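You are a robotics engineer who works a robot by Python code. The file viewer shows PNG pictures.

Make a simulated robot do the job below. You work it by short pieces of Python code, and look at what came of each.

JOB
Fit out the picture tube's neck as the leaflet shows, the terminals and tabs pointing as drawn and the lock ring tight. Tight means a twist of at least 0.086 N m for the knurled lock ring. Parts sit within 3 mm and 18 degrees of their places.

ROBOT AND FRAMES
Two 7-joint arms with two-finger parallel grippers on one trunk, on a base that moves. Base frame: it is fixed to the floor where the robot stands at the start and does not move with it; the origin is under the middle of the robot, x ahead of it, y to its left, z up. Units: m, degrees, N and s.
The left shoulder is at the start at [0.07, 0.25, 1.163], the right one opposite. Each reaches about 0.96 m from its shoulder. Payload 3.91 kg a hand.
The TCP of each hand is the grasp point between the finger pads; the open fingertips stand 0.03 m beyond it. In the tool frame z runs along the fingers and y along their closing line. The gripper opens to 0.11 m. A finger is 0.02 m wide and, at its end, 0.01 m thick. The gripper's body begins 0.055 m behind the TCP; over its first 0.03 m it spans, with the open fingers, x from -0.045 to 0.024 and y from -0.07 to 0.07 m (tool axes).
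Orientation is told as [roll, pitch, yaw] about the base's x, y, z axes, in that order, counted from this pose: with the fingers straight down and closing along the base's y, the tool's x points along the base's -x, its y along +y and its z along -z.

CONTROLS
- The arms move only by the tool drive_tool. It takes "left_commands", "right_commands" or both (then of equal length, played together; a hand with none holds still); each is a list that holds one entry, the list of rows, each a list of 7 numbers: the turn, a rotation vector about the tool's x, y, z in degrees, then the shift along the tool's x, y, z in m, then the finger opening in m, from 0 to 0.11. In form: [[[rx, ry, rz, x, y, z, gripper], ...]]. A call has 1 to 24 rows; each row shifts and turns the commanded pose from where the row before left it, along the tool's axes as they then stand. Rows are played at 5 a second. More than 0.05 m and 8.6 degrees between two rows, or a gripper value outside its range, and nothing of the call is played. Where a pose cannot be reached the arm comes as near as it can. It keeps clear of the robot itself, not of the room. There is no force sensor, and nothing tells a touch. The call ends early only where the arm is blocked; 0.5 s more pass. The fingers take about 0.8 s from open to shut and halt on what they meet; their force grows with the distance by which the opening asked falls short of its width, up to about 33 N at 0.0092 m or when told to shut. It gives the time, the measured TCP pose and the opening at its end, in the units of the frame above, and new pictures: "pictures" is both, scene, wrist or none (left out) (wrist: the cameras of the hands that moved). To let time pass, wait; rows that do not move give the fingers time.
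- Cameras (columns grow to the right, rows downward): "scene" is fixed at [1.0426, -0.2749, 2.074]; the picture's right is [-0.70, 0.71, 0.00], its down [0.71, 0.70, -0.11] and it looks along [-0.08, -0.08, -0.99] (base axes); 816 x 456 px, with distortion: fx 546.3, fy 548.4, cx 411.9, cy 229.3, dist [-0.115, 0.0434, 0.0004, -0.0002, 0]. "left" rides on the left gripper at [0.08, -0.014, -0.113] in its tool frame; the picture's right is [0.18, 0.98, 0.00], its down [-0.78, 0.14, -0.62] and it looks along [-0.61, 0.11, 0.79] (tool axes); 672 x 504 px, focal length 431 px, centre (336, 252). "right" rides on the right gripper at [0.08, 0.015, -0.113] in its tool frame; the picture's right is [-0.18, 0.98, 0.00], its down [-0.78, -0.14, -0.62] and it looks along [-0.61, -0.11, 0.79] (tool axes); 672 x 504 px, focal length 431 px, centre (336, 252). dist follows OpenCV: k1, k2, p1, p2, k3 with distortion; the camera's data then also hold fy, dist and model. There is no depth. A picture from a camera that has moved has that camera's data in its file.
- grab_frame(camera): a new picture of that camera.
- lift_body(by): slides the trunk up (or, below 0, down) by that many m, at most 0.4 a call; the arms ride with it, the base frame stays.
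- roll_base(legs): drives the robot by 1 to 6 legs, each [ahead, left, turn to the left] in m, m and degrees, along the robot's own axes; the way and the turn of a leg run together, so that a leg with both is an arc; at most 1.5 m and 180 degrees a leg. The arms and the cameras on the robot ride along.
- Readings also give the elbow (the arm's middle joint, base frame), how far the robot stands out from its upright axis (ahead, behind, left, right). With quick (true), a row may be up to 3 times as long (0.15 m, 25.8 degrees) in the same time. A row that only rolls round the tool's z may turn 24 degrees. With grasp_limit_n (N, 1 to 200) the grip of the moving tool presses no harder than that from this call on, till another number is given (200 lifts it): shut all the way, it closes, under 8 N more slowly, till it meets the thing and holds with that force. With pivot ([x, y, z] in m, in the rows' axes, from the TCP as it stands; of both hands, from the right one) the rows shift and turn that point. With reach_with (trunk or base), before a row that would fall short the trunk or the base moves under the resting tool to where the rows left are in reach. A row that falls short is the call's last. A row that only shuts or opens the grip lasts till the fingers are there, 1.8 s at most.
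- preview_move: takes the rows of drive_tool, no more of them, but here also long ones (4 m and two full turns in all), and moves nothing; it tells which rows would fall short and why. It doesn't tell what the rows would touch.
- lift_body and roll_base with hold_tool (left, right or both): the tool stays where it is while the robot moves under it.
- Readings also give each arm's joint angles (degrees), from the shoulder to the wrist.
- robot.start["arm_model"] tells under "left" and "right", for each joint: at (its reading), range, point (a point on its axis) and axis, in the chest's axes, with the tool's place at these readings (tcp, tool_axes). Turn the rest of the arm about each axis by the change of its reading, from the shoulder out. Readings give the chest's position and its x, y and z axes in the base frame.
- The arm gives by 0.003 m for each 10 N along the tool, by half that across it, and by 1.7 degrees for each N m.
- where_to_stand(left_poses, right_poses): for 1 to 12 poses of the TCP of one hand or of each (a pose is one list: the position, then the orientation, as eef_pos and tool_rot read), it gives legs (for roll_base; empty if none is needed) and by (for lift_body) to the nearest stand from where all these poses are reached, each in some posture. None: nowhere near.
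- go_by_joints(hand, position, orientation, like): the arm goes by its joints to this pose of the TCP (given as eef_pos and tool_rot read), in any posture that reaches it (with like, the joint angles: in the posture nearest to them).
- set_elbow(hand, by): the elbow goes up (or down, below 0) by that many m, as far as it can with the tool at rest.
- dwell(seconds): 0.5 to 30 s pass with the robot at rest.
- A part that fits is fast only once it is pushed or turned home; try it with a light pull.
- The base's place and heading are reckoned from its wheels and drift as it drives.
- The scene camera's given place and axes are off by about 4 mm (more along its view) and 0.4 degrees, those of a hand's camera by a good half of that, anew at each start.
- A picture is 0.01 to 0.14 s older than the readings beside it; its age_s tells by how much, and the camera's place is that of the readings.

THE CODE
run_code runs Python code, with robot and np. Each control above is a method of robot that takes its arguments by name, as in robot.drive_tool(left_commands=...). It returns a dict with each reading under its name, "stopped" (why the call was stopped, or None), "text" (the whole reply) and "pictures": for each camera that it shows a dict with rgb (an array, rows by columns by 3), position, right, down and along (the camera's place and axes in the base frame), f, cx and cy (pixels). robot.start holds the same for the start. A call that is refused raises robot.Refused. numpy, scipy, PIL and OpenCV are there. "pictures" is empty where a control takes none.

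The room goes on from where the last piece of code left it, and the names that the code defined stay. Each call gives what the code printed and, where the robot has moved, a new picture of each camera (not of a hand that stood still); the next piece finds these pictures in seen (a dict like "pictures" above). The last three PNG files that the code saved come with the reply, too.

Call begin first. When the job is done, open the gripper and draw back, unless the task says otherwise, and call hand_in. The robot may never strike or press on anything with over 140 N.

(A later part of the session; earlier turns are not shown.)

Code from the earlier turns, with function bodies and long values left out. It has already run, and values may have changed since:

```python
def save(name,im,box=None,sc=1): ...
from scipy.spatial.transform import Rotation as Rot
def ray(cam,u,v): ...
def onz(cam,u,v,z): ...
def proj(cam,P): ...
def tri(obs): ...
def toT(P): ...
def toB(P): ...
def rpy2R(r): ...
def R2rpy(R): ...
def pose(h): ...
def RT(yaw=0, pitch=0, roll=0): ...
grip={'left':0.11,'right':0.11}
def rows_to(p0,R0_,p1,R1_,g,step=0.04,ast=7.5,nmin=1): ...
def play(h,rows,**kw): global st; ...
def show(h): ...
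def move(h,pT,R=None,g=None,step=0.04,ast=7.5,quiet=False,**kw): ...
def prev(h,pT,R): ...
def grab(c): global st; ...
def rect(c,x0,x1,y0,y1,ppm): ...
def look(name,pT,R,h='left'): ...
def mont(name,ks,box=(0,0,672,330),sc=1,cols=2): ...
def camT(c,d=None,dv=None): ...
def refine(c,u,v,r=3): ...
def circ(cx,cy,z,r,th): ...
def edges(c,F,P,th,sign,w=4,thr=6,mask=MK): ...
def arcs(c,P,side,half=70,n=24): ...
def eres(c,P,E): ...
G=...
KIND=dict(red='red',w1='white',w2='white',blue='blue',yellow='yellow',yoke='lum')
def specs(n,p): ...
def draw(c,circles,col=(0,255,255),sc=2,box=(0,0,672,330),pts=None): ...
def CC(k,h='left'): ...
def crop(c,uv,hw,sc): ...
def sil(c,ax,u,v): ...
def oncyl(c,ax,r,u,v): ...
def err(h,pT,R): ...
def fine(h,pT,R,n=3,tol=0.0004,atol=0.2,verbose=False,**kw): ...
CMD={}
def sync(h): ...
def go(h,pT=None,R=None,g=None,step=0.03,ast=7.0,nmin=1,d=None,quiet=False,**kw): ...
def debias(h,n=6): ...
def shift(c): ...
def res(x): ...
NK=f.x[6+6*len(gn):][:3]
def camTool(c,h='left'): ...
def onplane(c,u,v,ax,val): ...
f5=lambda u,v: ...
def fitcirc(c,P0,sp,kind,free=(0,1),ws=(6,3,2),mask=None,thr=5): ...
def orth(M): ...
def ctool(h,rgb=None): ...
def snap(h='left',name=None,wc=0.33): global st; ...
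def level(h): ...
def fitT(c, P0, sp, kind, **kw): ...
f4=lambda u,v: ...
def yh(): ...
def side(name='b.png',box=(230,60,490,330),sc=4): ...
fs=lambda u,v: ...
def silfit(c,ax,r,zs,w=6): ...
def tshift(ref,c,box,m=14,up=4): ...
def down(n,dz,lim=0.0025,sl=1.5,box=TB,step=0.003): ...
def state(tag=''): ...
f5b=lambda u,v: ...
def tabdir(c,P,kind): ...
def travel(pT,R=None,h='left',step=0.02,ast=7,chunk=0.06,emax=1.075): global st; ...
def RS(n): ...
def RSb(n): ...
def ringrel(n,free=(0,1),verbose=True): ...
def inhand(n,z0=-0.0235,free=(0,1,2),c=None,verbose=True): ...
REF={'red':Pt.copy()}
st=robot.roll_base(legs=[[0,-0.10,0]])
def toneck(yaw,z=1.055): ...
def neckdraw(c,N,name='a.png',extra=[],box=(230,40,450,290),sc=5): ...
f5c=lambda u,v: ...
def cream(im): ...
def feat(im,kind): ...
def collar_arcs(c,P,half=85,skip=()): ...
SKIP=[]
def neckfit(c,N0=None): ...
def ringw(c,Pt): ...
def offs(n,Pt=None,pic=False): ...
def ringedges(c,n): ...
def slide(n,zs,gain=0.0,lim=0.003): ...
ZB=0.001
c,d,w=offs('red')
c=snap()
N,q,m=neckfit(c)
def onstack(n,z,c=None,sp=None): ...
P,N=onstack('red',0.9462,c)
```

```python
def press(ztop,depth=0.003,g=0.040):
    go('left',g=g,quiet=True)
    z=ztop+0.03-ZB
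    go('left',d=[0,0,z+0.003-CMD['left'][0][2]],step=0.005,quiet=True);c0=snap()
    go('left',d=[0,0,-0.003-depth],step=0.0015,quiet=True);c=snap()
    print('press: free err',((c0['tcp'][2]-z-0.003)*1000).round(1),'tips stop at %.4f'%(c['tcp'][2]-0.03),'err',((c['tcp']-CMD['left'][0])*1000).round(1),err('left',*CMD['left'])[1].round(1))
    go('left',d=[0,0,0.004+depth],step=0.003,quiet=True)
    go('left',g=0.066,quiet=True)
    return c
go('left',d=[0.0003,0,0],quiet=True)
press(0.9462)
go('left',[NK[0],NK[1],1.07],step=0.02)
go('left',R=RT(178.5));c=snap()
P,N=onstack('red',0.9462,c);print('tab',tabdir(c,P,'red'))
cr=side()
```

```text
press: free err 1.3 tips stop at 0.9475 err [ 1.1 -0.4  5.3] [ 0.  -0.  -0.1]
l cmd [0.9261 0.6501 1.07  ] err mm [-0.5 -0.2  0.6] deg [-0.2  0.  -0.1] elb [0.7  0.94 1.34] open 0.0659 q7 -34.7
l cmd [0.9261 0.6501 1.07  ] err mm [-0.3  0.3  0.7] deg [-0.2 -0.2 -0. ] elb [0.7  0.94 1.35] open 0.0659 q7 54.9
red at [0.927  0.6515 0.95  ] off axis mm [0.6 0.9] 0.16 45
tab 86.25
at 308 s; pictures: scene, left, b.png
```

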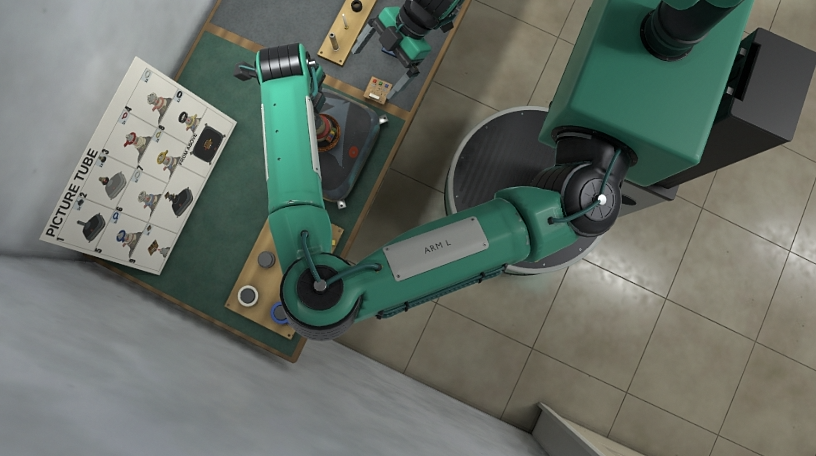

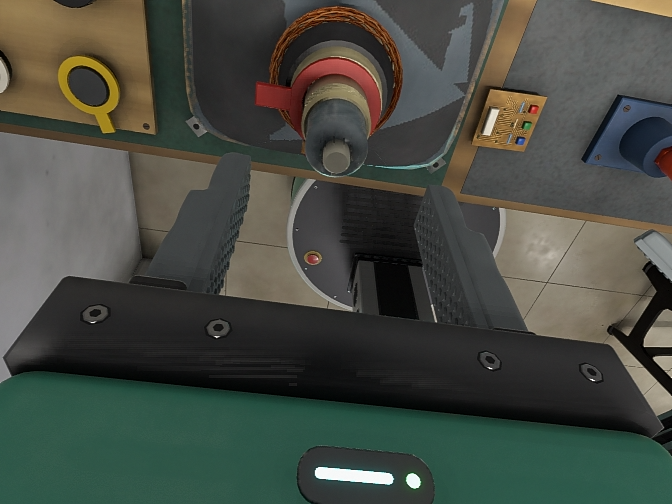

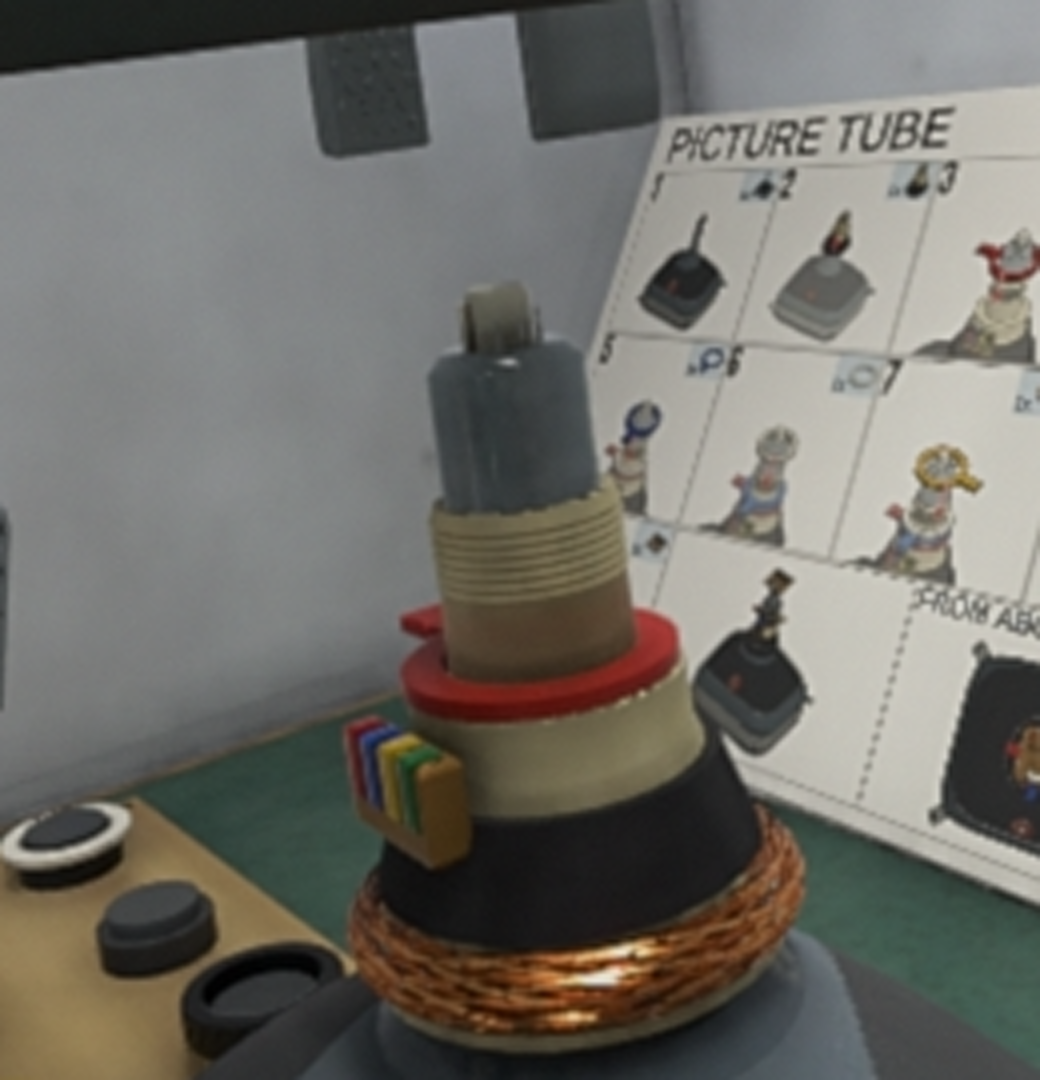

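```python
def fetch(n,yaw,ztip,via=True):
    P0=np.array(G[n][:3]);R=RT(yaw);grip['left']=0.068
    rv=Rot.from_matrix(CMD['left'][1].T@R).as_rotvec()
    if via: travel([0.93,0.84,1.03],CMD['left'][1]@Rot.from_rotvec(rv*0.6).as_matrix(),step=0.03,chunk=0.12)
    travel([P0[0],P0[1],0.87],R,step=0.03,chunk=0.08)
    go('left',[P0[0],P0[1],0.84],step=0.015,quiet=True);level('left')
    c,P=ringrel(n)
    go('left',d=[*(P-c['tcp'])[:2],-0.018],step=0.01,quiet=True)
    c,P=ringrel(n);c,P2=ringrel(n,(0,1,2))
    rel=(P+P2)/2-c['tcp'];assert np.linalg.norm(rel[:2])<0.003 and abs(rel[2]+0.037)<0.004
    go('left',d=[*(0.7*rel[:2]),rel[2]+0.03-ztip],step=0.006)
    c,Pt,t=inhand(n,z0=ztip-0.03)
    return c,Pt,t
def take(n,z0,f=20):
    go('left',g=0.0,grasp_limit_n=f,quiet=True);go('left',nmin=2,quiet=True)
    inhand(n,z0);assert st['left_opening']>0.04
    go('left',d=[0,0,0.012],step=0.004,quiet=True);c,P1,t=inhand(n,z0)
    go('left',d=[0,0,0.04],step=0.01);c,Pt,t=inhand(n,z0)
    REF[n]=(Pt+P1)/2
    if n[0]!='w': print('tab in hand',tabdir(t,Pt,KIND[n]))
    save('a.png',draw(t,[(Pt[0],Pt[1],Pt[2]+s_[0],s_[1]) for s_ in RS(n)],sc=4,box=(200,80,480,300)))
c,Pt,t=fetch('w1',178.5,0.005)
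save('a.png',draw(t,[(Pt[0],Pt[1],Pt[2]+s_[0],s_[1]) for s_ in RS('w1')],sc=4,box=(200,80,480,300)))
```

```text
l cmd [0.93 0.84 1.03] err mm [0.  0.9 1.1] deg [-0.3  0.  -0.2] elb [0.61 1.01 1.31] open 0.0676 q7 30.6
l cmd [0.8601 0.9615 0.87  ] err mm [ 0.5 -0.5 -0.6] deg [-0.3 -0.1 -0.3] elb [0.55 1.04 1.26] open 0.0676 q7 16.9
w1 [0.8582 0.9628 0.7849] 0.23 48 rel mm [ -1.7   1.6 -54.9]
w1 [0.8594 0.9623 0.7849] 0.46 48 rel mm [ -0.1  -0.3 -37.9]
w1 [0.8586 0.9621 0.7832] 0.09 48 rel mm [ -0.9  -0.5 -39.6]
l cmd [0.8581 0.9627 0.8083] err mm [ 1.2 -1.1  0.6] deg [ 0.2 -0.2  0.2] elb [0.58 1.03 1.24] open 0.0676 q7 17.8
in hand mm [ -0.7   0.4 -24.8] 0.1 48 open 0.0676
at 321 s; pictures: scene, left, a.png
```

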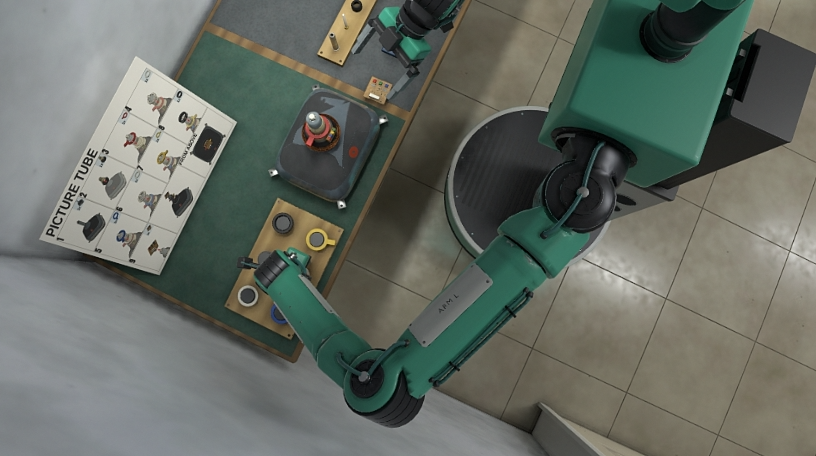

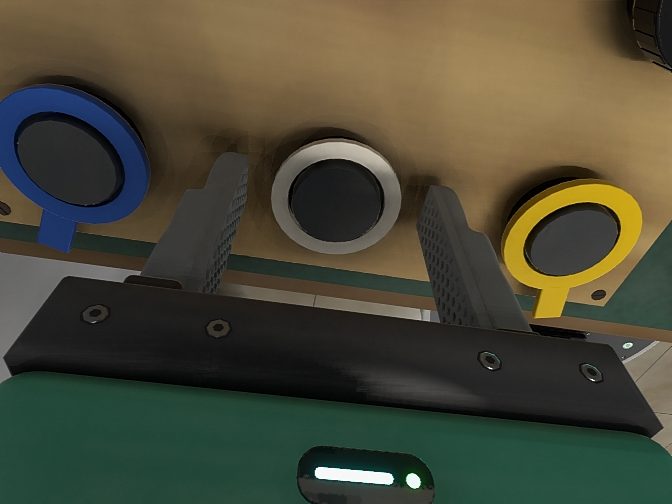

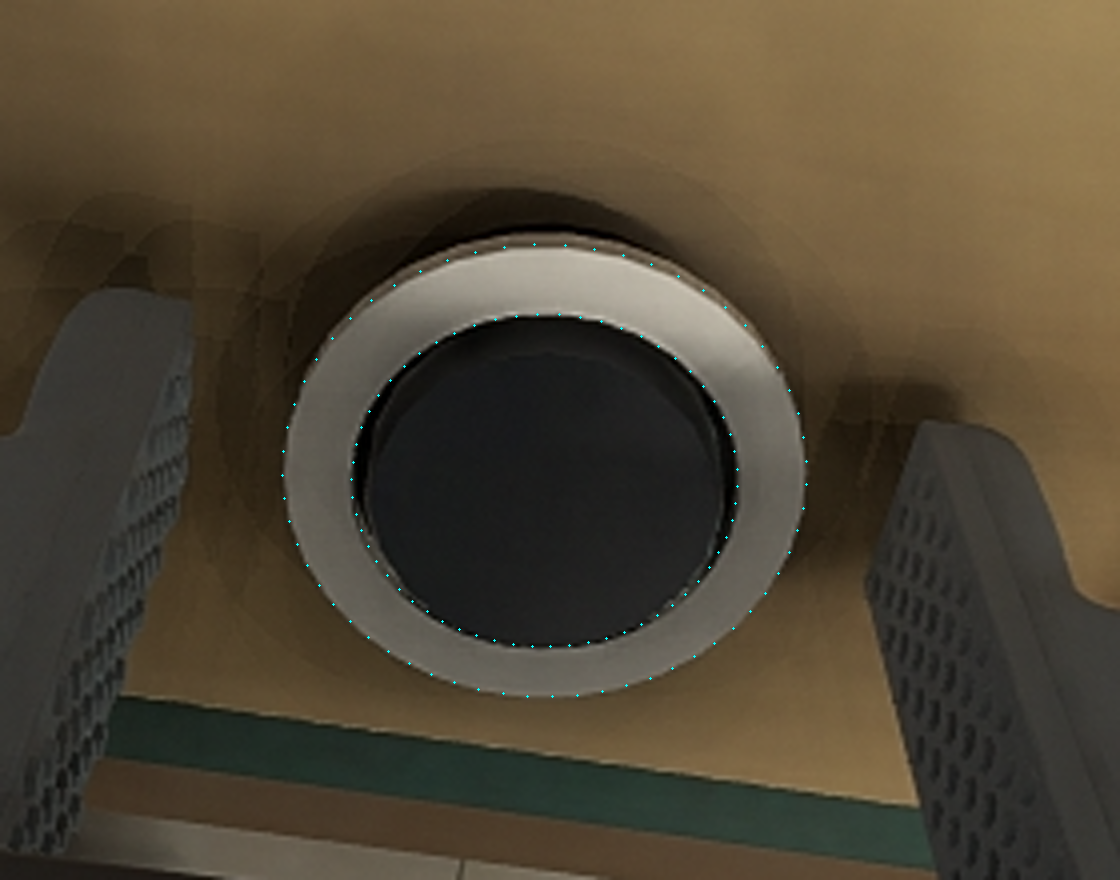

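```python
take('w1',-0.025)
```

```text
in hand mm [ -0.5   0.3 -25.4] 0.1 46 open 0.0466
in hand mm [ -0.5   0.2 -25.4] 0.12 45 open 0.0466
l cmd [0.8581 0.9627 0.8603] err mm [2.7 0.8 0.2] deg [0.  0.1 0.2] elb [0.55 1.04 1.25] open 0.0466 q7 17.4
in hand mm [ -0.6   0.2 -25.6] 0.19 32 open 0.0466
at 326 s; pictures: scene, left, a.png
```

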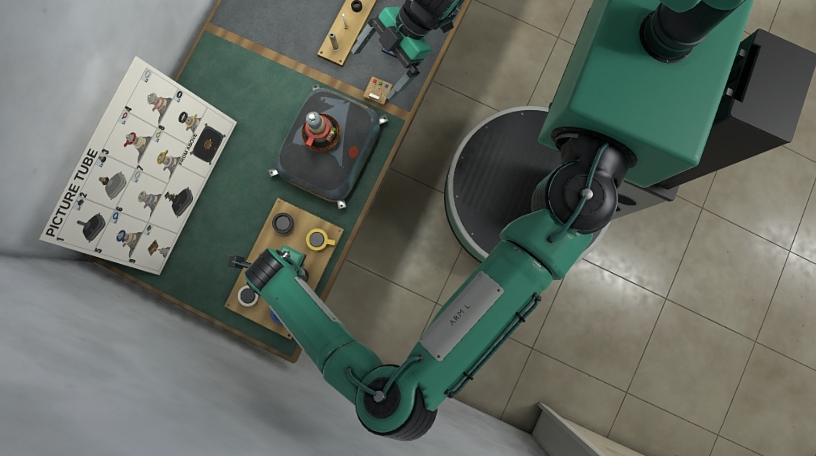

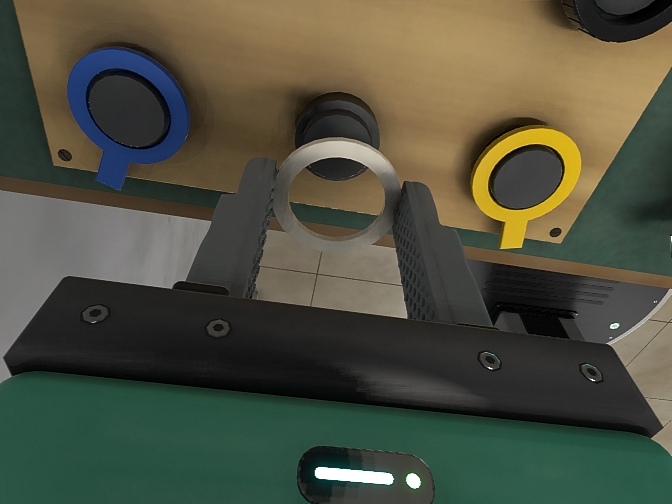

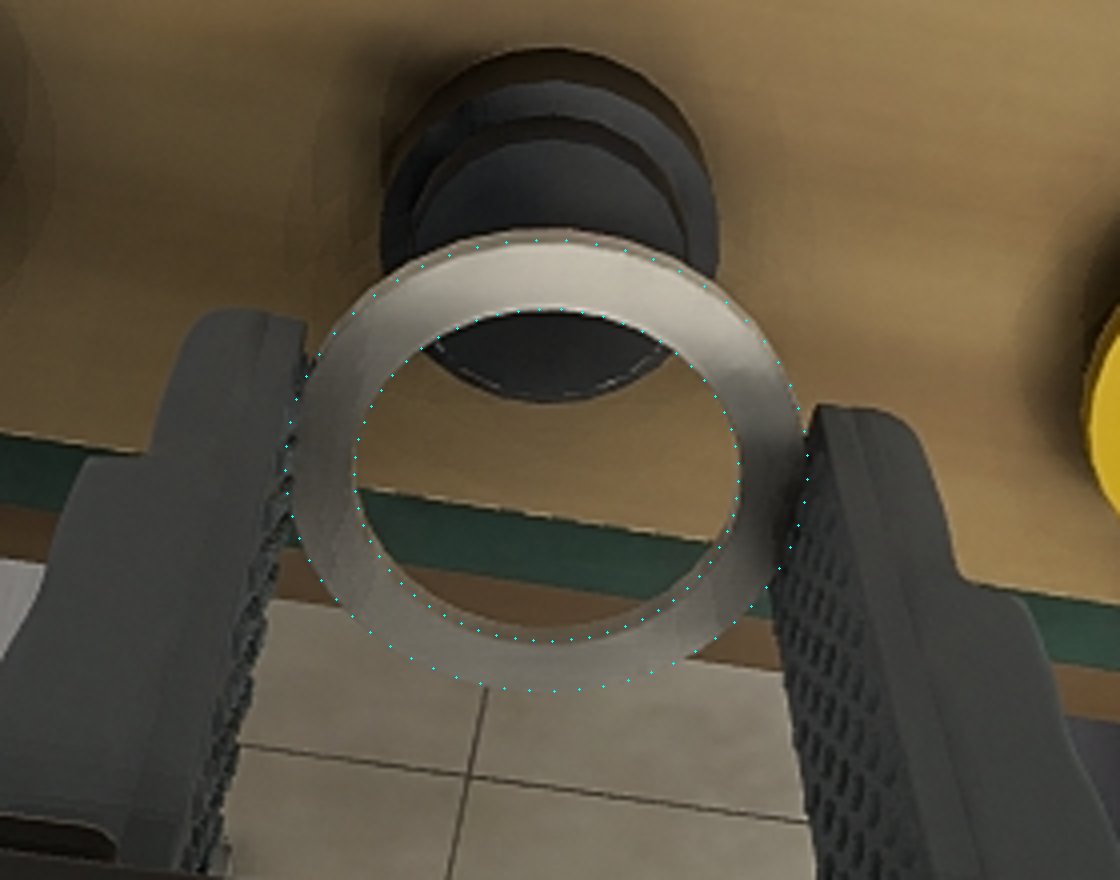

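```python
def approach(n,yaw):
    toneck(yaw)
    assert st['left_opening']>0.04
    c,d,w=offs(n)
    go('left',d=[*(0.8*d),-0.025],step=0.008,quiet=True)
    c,d,w=offs(n)
    go('left',d=[*(0.5*d),0.985-(CMD['left'][0][2]+REF[n][2]+ZB)],step=0.006,quiet=True)
    c,d,w=offs(n)
    if np.linalg.norm(d)>0.0004:
        go('left',d=[*(0.6*d),0],quiet=True)
    c,d,w=offs(n,pic=True);print(ringedges(c,n))
    side()
approach('w1',88.5)
```

```text
l cmd [0.8581 0.88   1.    ] err mm [-0.9 -2.3 -1.2] deg [ 0.1 -0.2  0.4] elb [0.53 1.05 1.28] open 0.0466 q7 -5.7
l cmd [0.93 0.78 1.07] err mm [0.5 0.1 0.5] deg [0.4 0.  0.3] elb [0.64 1.   1.32] open 0.0466 q7 -32.5
l cmd [0.9261 0.6501 1.07  ] err mm [ 0.3 -1.5  0.9] deg [0.  0.  0.5] elb [0.71 0.94 1.33] open 0.0466 q7 -34.0
l cmd [0.9261 0.6501 1.055 ] err mm [ 0.8 -0.7 -1.4] deg [0.  0.  0.5] elb [0.71 0.94 1.32] open 0.0466 q7 -33.7
ring z 1.0296 neck [0.9261 0.65  ] 0.09 45 off mm [-1.3  0.6] in hand [ -0.3   0.3 -25. ] err [ 1.1 -1.3  0.1] [ 0.1 -0.  -0.1]
ring z 1.0045 neck [0.9267 0.6493] 0.09 44 off mm [-0.5  0.8] in hand [ -0.3   0.3 -25.1] err [ 1.9 -2.7  0. ] [ 0.1 -0.1 -0.1]
ring z 0.9839 neck [0.9258 0.6506] 0.15 44 off mm [-0.6  0.2] in hand [ -0.4   0.3 -25.3] err [ 1.4 -1.1 -0.1] [ 0.1 -0.  -0.1]
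ring z 0.9839 neck [0.9266 0.65  ] 0.15 45 off mm [-0.5  0.2] in hand [ -0.4   0.3 -25.3] err [ 2.5 -1.8 -0.1] [ 0.1 -0.1 -0.1]
[0.0]
at 340 s; pictures: scene, left, a.png, b.png
```

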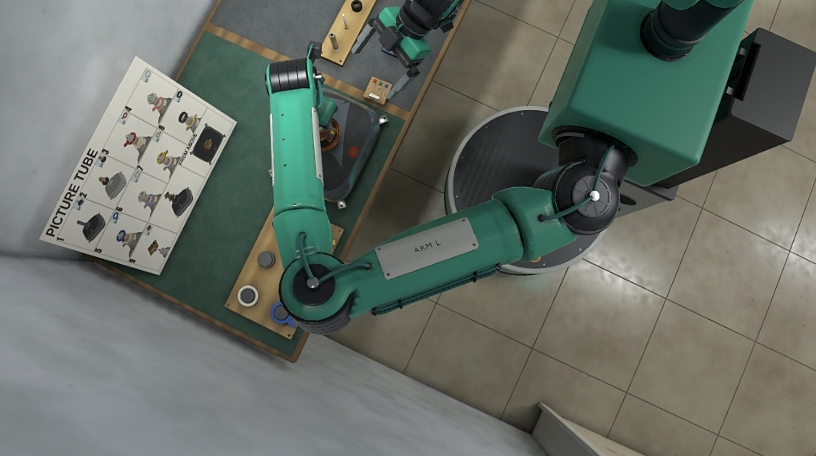

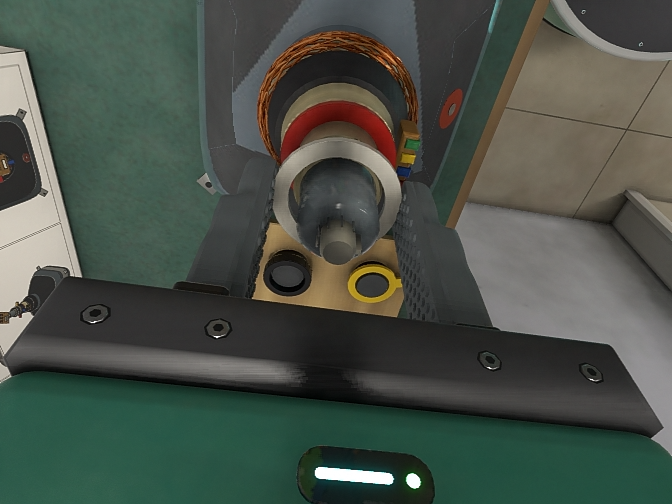

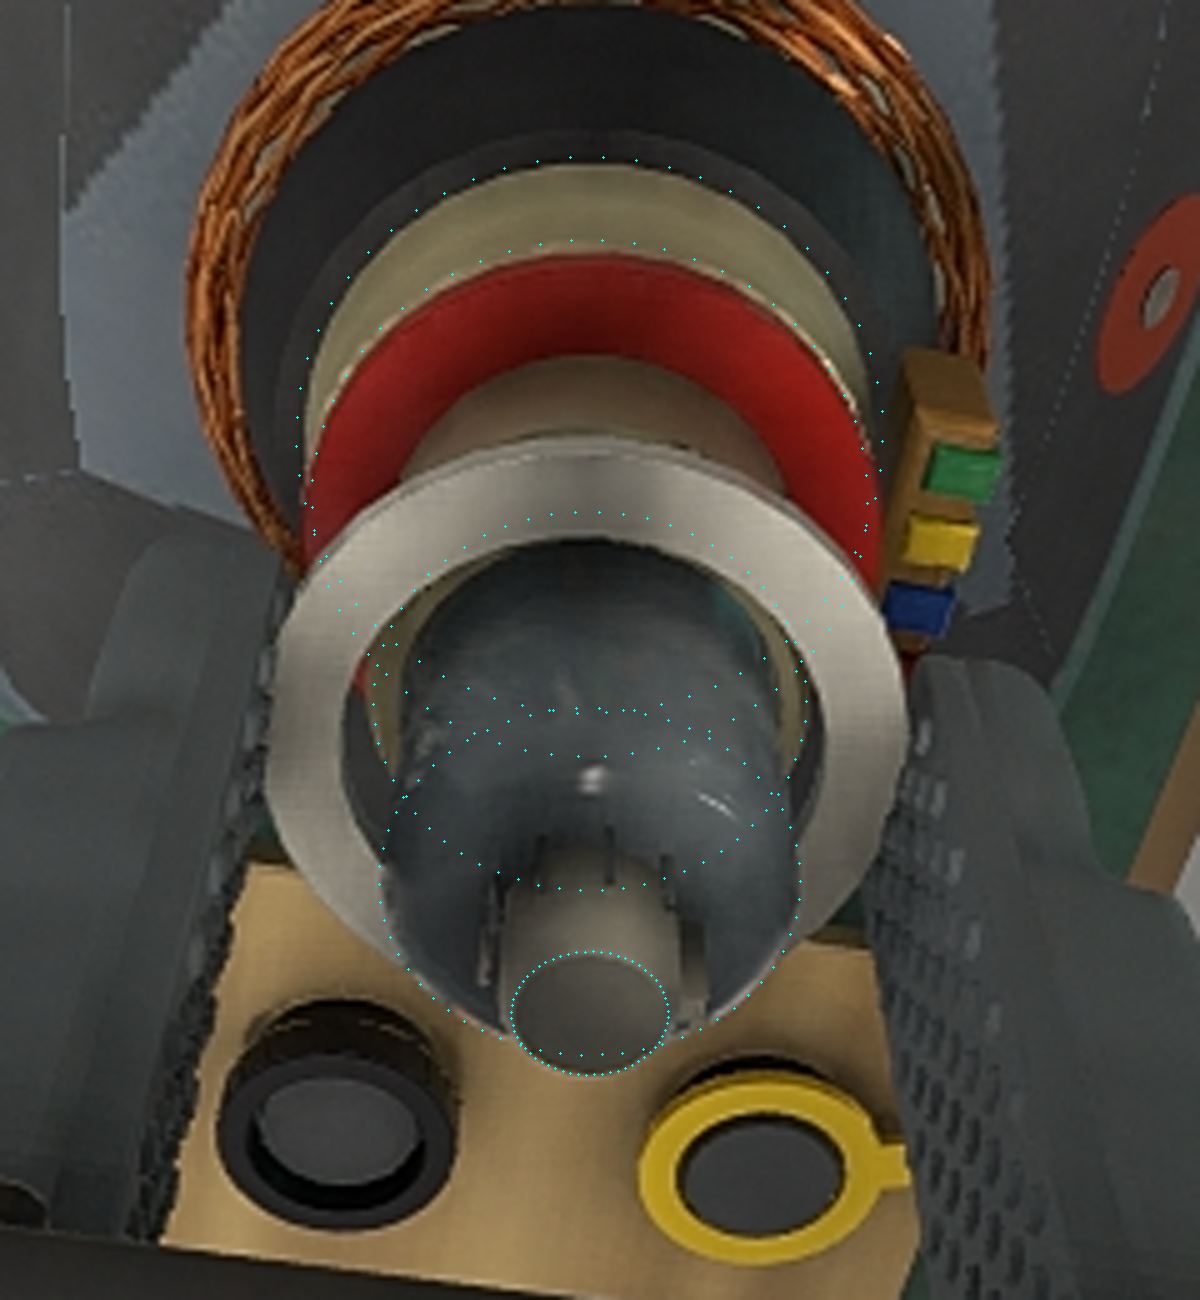

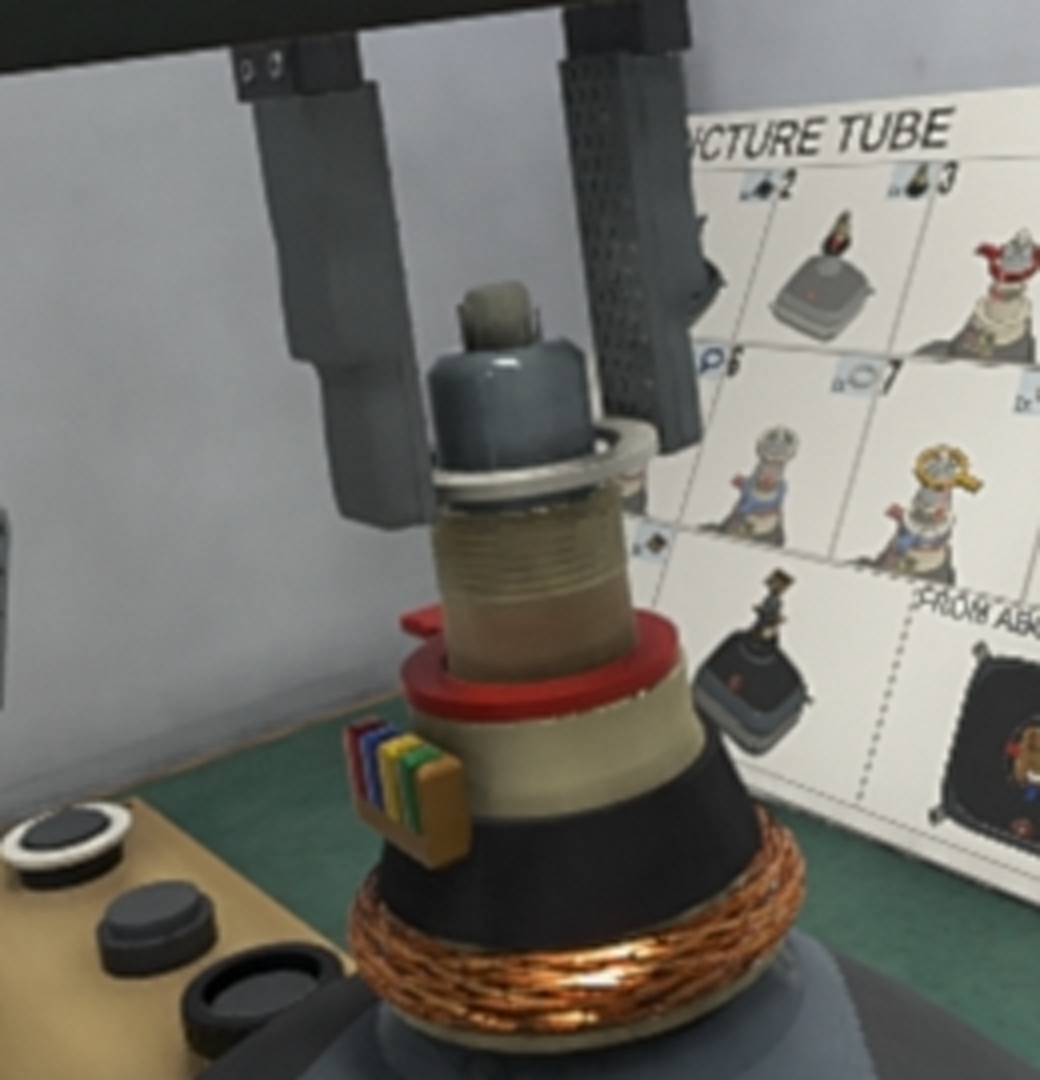

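```python
ZB=0.0004
go('left',d=[-0.0005,0,0],quiet=True)
ok=slide('w1',[0.981,0.978,0.975,0.970],gain=0.5)
if ok: ok=slide('w1',[0.961,0.956,0.953])
cr=side()
```

```text
ring z 0.9813 neck [0.9275 0.6493] 0.15 44 off mm [ 0.8 -0.2] in hand [ -0.4   0.3 -25.4] err [ 2.5 -2.2  0.7] [ 0.1 -0.  -0.1]
   edges [-0.2]
ring z 0.9782 neck [0.9257 0.6499] 0.14 44 off mm [-0.2 -0.3] in hand [ -0.4   0.3 -25.4] err [ 1.2 -1.3  0.6] [ 0.1 -0.  -0.1]
   edges [-0.0]
ring z 0.9751 neck [0.9259 0.65  ] 0.2 44 off mm [-0.2 -0.9] in hand [ -0.4   0.3 -25.3] err [ 1.5 -0.7  0.5] [ 0.1 -0.  -0.1]
   edges [-0.2]
ring z 0.9697 neck [0.9258 0.6502] 0.11 44 off mm [ 0.3 -0.4] in hand [ -0.3   0.3 -25.2] err [ 0.9 -0.6  0.1] [ 0.1 -0.1 -0.1]
   edges [-0.2]
ring z 0.9602 neck [0.9257 0.6499] 0.18 44 off mm [0.2 0.1] in hand [ -0.3   0.3 -25.2] err [ 0.9 -1.1 -0.4] [ 0.1 -0.1 -0.2]
   edges [-0.1]
ring z 0.9549 neck [0.9256 0.6508] 0.2 44 off mm [0.1 0.1] in hand [ -0.4   0.3 -25.3] err [ 0.8 -0.2 -0.7] [ 0.1 -0.  -0.1]
   edges [-0.1]
ring z 0.9529 neck [0.9261 0.6498] 0.21 43 off mm [-0.1 -0.4] in hand [ -0.3   0.3 -25.2] err [ 1.5 -0.7  0.3] [ 0.1 -0.1 -0.1]
   edges [-0.1]
at 351 s; pictures: scene, left, b.png
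```

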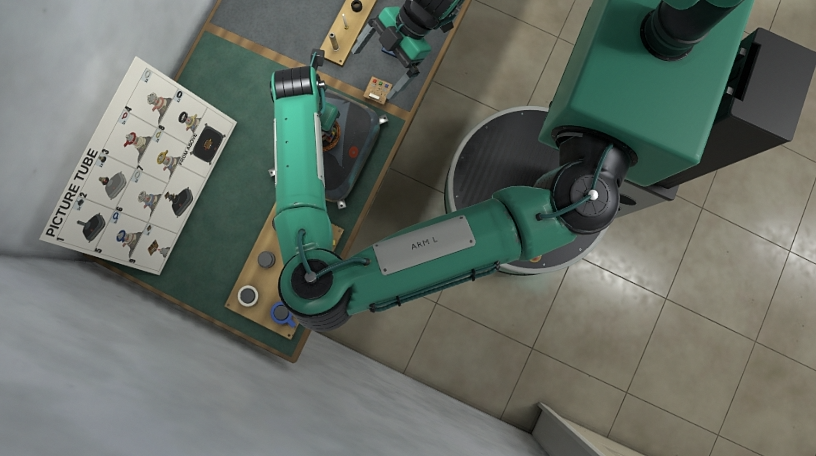

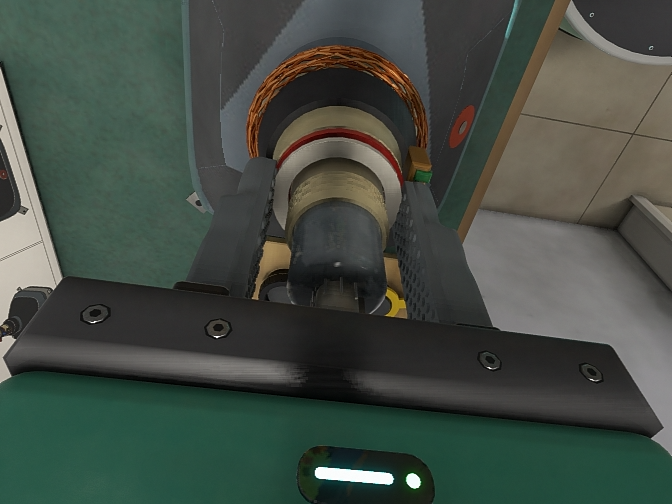

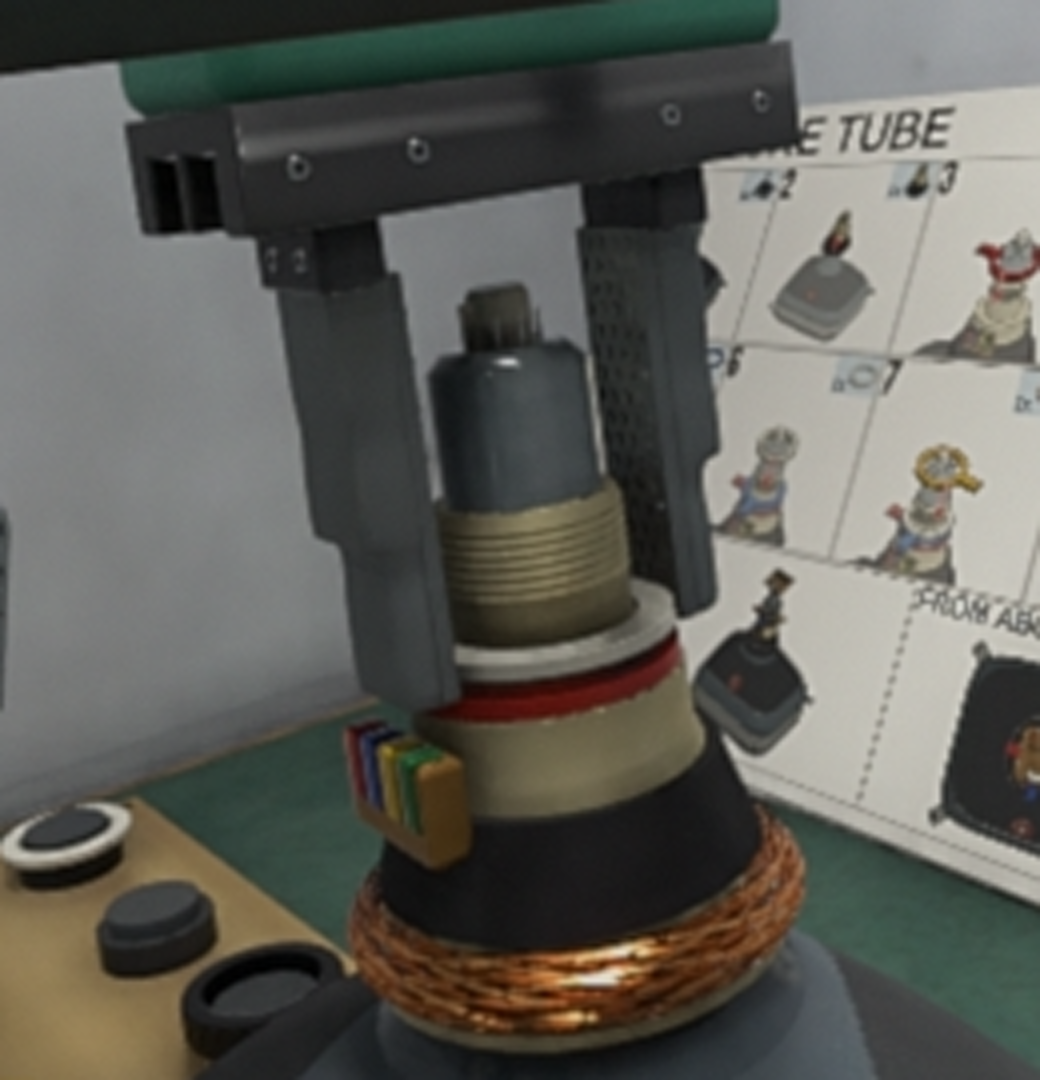

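```python
def letgo(ztop,g=0.058):
    go('left',g=g,quiet=True);go('left',nmin=2,quiet=True)
    go('left',d=[0,0,0.010],step=0.005,quiet=True)
    press(ztop)
    go('left',[NK[0],NK[1],1.07],step=0.02)
letgo(0.9497)
c=snap();cr=side()
```

```text
press: free err -0.0 tips stop at 0.9513 err [ 1.7 -1.5  5. ] [ 0.2 -0.2 -0.1]
l cmd [0.9261 0.6501 1.07  ] err mm [ 1.1 -2.6  0.2] deg [-0.  -0.2 -0.2] elb [0.71 0.94 1.33] open 0.0655 q7 -34.4
at 361 s; pictures: scene, left, b.png
```

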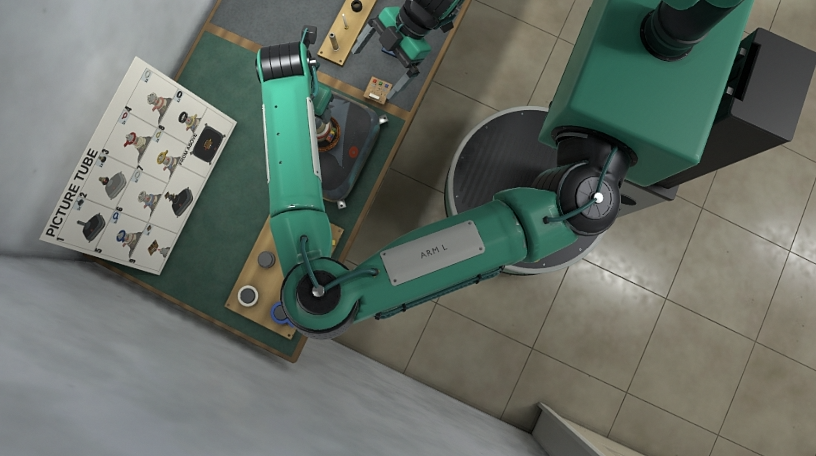

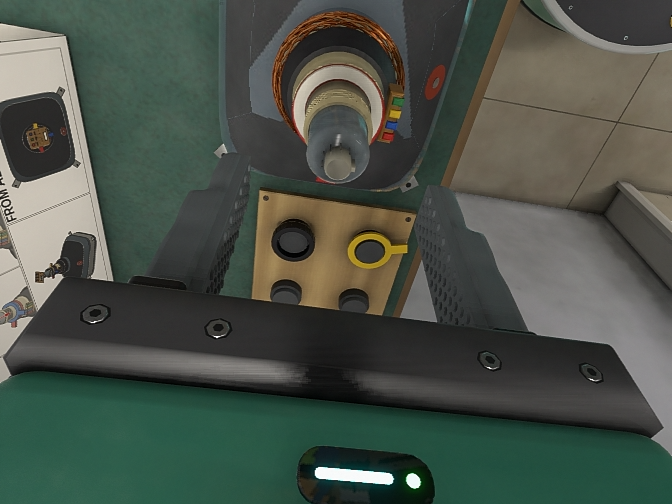

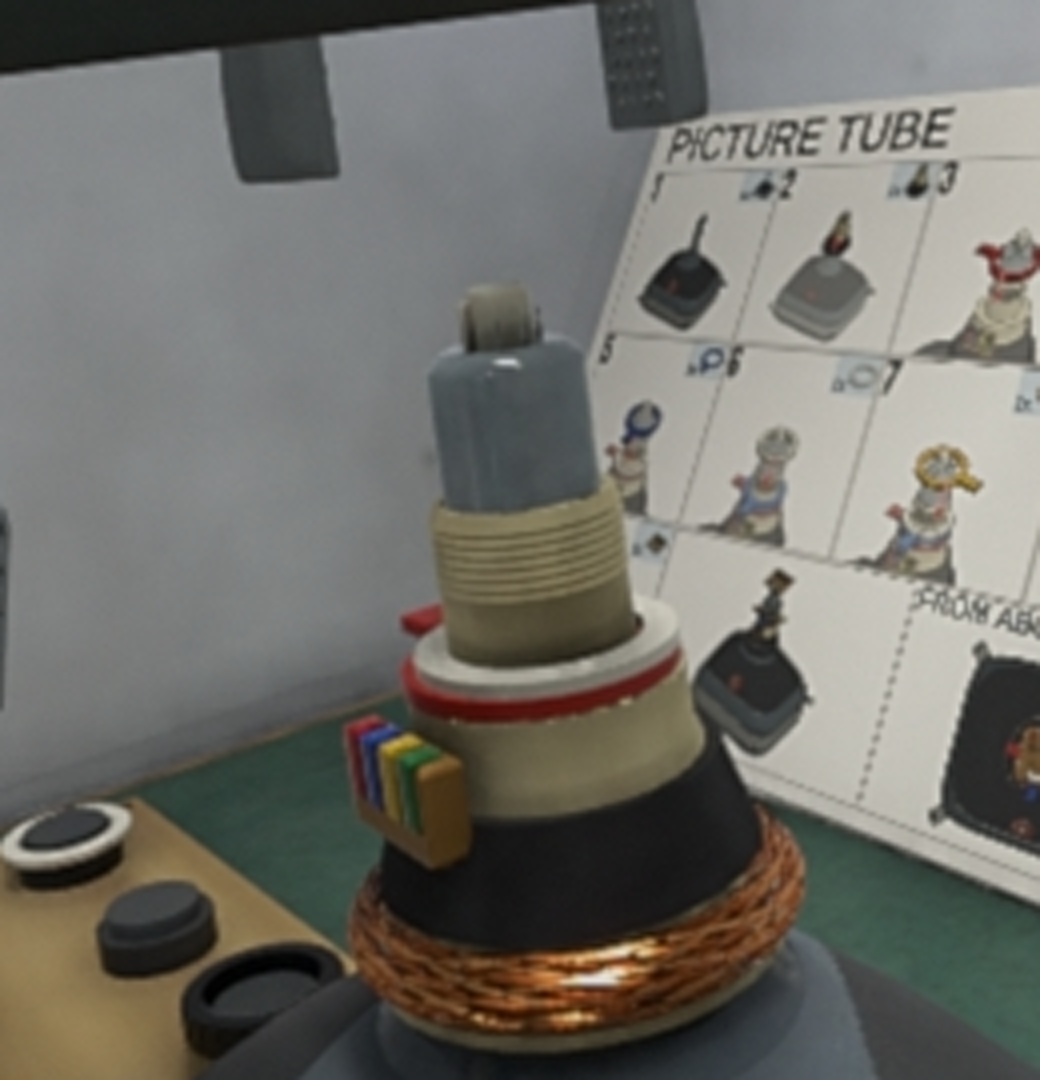

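```python
c,Pt,t=fetch('blue',161,0.0062)
print(tabdir(t,Pt,'blue'))
save('a.png',draw(t,[(Pt[0],Pt[1],Pt[2]+s_[0],s_[1]) for s_ in RS('blue')],sc=4,box=(200,80,480,300)))
```

```text
l cmd [0.93 0.84 1.03] err mm [ 1.3 -2.   1.9] deg [ 0.1 -0.  -0.4] elb [0.61 1.01 1.3 ] open 0.0676 q7 -15.4
l cmd [0.862  1.0562 0.87  ] err mm [3.5 1.2 0.3] deg [ 0.  -0.2 -0.6] elb [0.54 1.05 1.25] open 0.0676 q7 -17.6
blue [0.8613 1.0573 0.7859] 0.19 60 rel mm [ -4.4   0.9 -54.5]
blue [0.8619 1.0568 0.7859] 0.13 58 rel mm [  0.2   0.6 -37.4]
blue [0.8619 1.0568 0.7859] 0.13 60 rel mm [  0.2   0.6 -37.6]
l cmd [0.8577 1.0574 0.8083] err mm [ 3.4 -1.4  1.8] deg [0.1 0.1 0.3] elb [0.57 1.04 1.23] open 0.0676 q7 -18.3
in hand mm [  0.3   1.5 -23.5] 0.14 63 open 0.0676
177.5
at 375 s; pictures: scene, left, a.png
```

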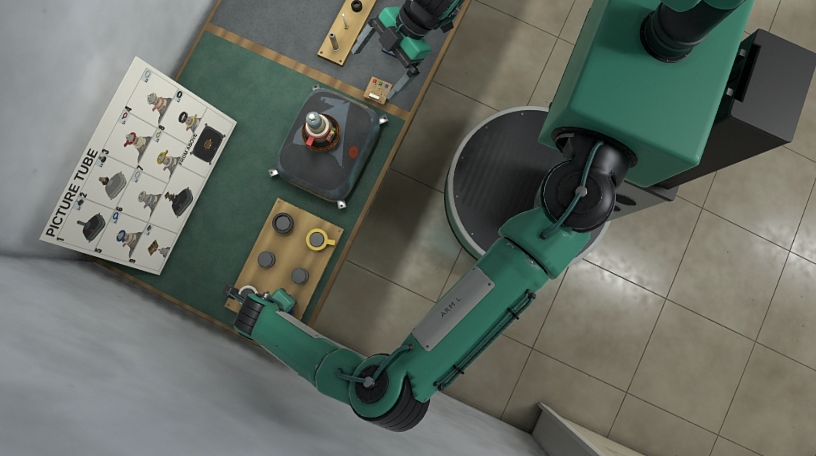

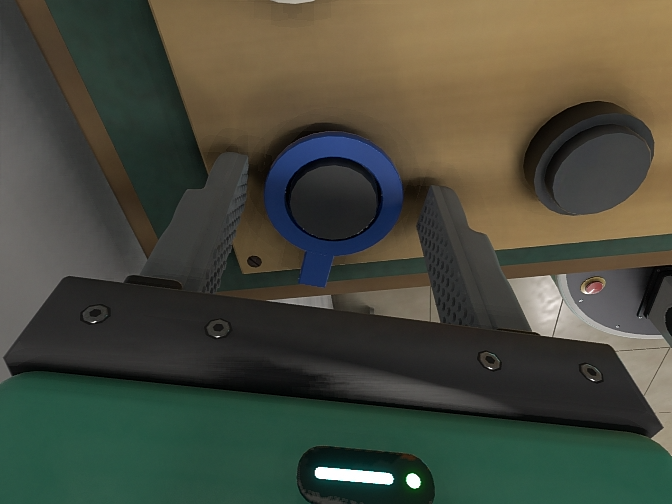

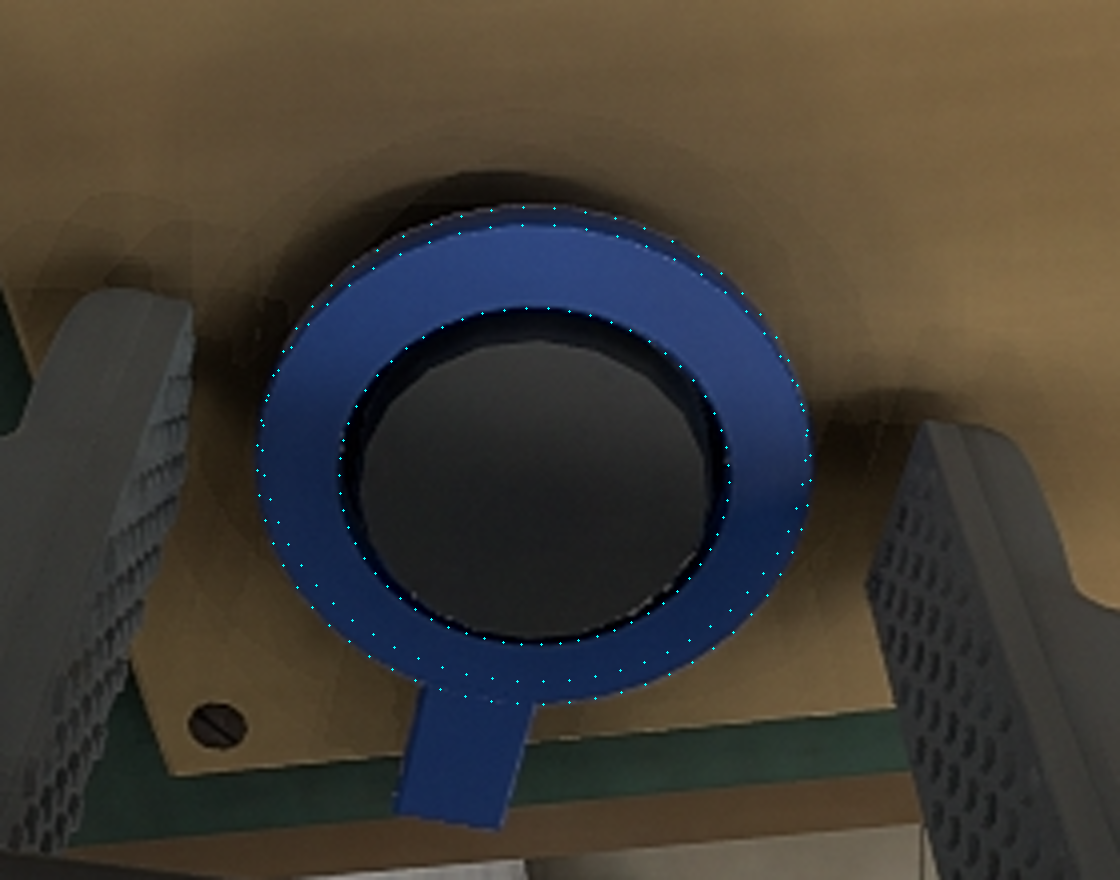

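```python
def trim(c,Pt,gain=0.9):
    d=c['R']@(np.array([Pt[0],-(Pt[1]-0.0003),0]));go('left',d=[gain*d[0],gain*d[1],0],quiet=True)
trim(c,Pt);inhand('blue')
take('blue',-0.0235)
```

```text
in hand mm [  0.4  -0.3 -23.9] 0.1 61 open 0.0676
in hand mm [ -0.3   0.3 -23.8] 0.14 60 open 0.0497
in hand mm [ -0.3   0.3 -23.8] 0.15 65 open 0.0497
l cmd [0.8583 1.0584 0.8603] err mm [ 4.  -1.   2.5] deg [ 0.1 -0.3  0.3] elb [0.54 1.04 1.25] open 0.0497 q7 -16.7
in hand mm [ -0.3   0.3 -23.8] 0.13 67 open 0.0497
tab in hand 177.75
at 382 s; pictures: scene, left, a.png
```

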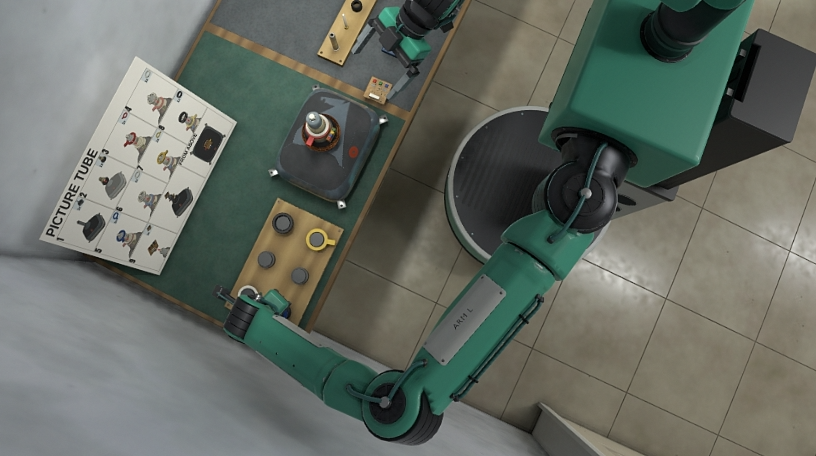

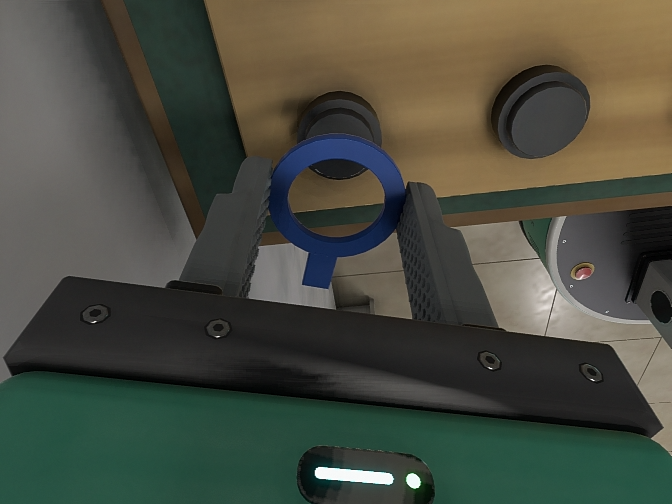

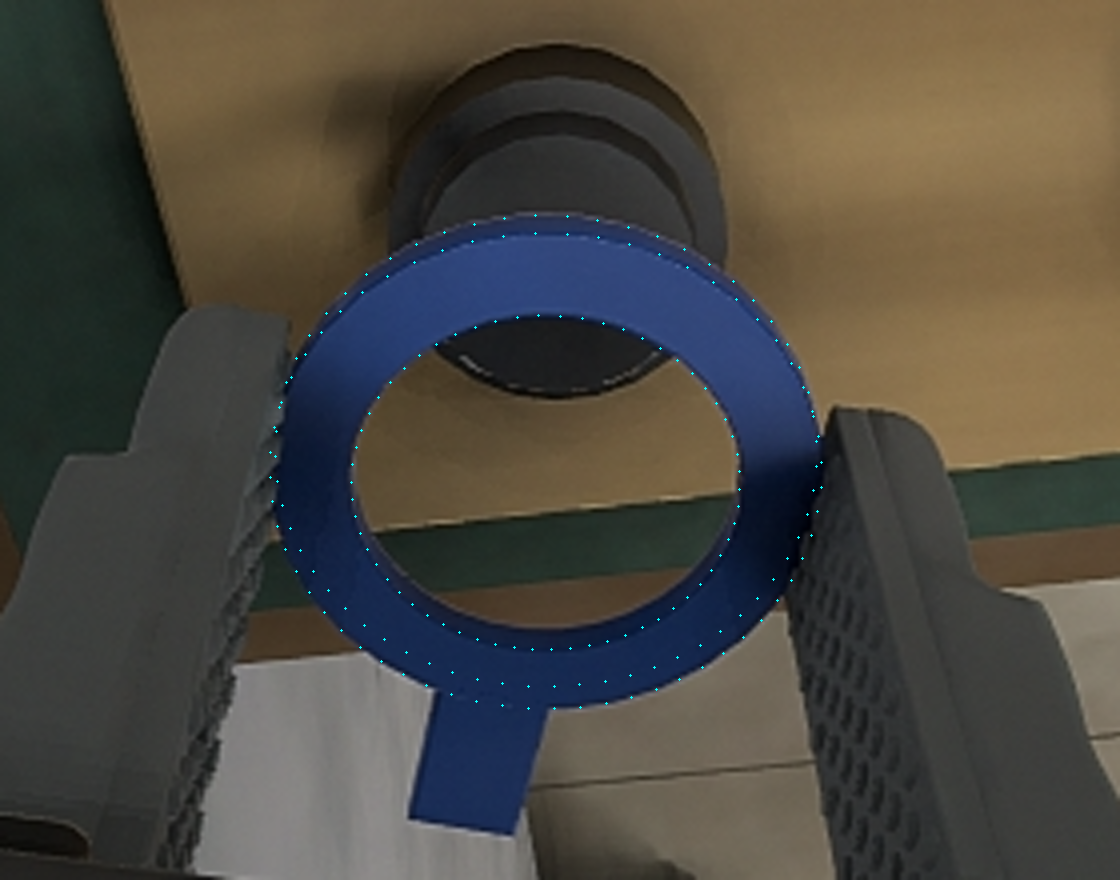

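```python
SKIP=[(88,30)]
approach('blue',180.7)
```

```text
l cmd [0.8583 0.88   1.    ] err mm [ 4.8 -1.5 -1. ] deg [0.2 0.2 0.4] elb [0.54 1.05 1.28] open 0.0497 q7 20.7
l cmd [0.93 0.78 1.07] err mm [ 6.8 -1.7 -0.3] deg [0.1 0.1 0.2] elb [0.64 1.   1.32] open 0.0497 q7 37.2
l cmd [0.9261 0.6501 1.07  ] err mm [ 6.9 -2.  -2.2] deg [ 0.4 -0.1  0. ] elb [0.71 0.94 1.33] open 0.0497 q7 57.7
l cmd [0.9261 0.6501 1.055 ] err mm [ 8.3 -2.  -1.3] deg [0.4 0.  0. ] elb [0.71 0.94 1.32] open 0.0497 q7 57.9
ring z 1.0305 neck [0.9252 0.6498] 0.31 40 off mm [-6.4  2.1] in hand [ -0.    0.3 -23.4] err [ 5.8 -2.7 -0.8] [-0.1 -0.2  0.1]
ring z 1.0060 neck [0.9258 0.6505] 0.21 39 off mm [-1.3 -0.2] in hand [ -0.    0.3 -23.4] err [ 6.4 -1.3 -0.2] [-0.1 -0.2  0.1]
ring z 0.9824 neck [0.9269 0.6501] 0.23 40 off mm [0.  0.3] in hand [ -0.    0.3 -23.4] err [ 6.8 -2.2 -2.2] [-0.1 -0.2  0.1]
ring z 0.9825 neck [0.9269 0.6501] 0.22 40 off mm [-0.   0.3] in hand [ -0.    0.3 -23.5] err [ 6.9 -2.1 -2.1] [-0.1 -0.2  0.1]
[-0.3, -0.3]
at 397 s; pictures: scene, left, a.png, b.png
```

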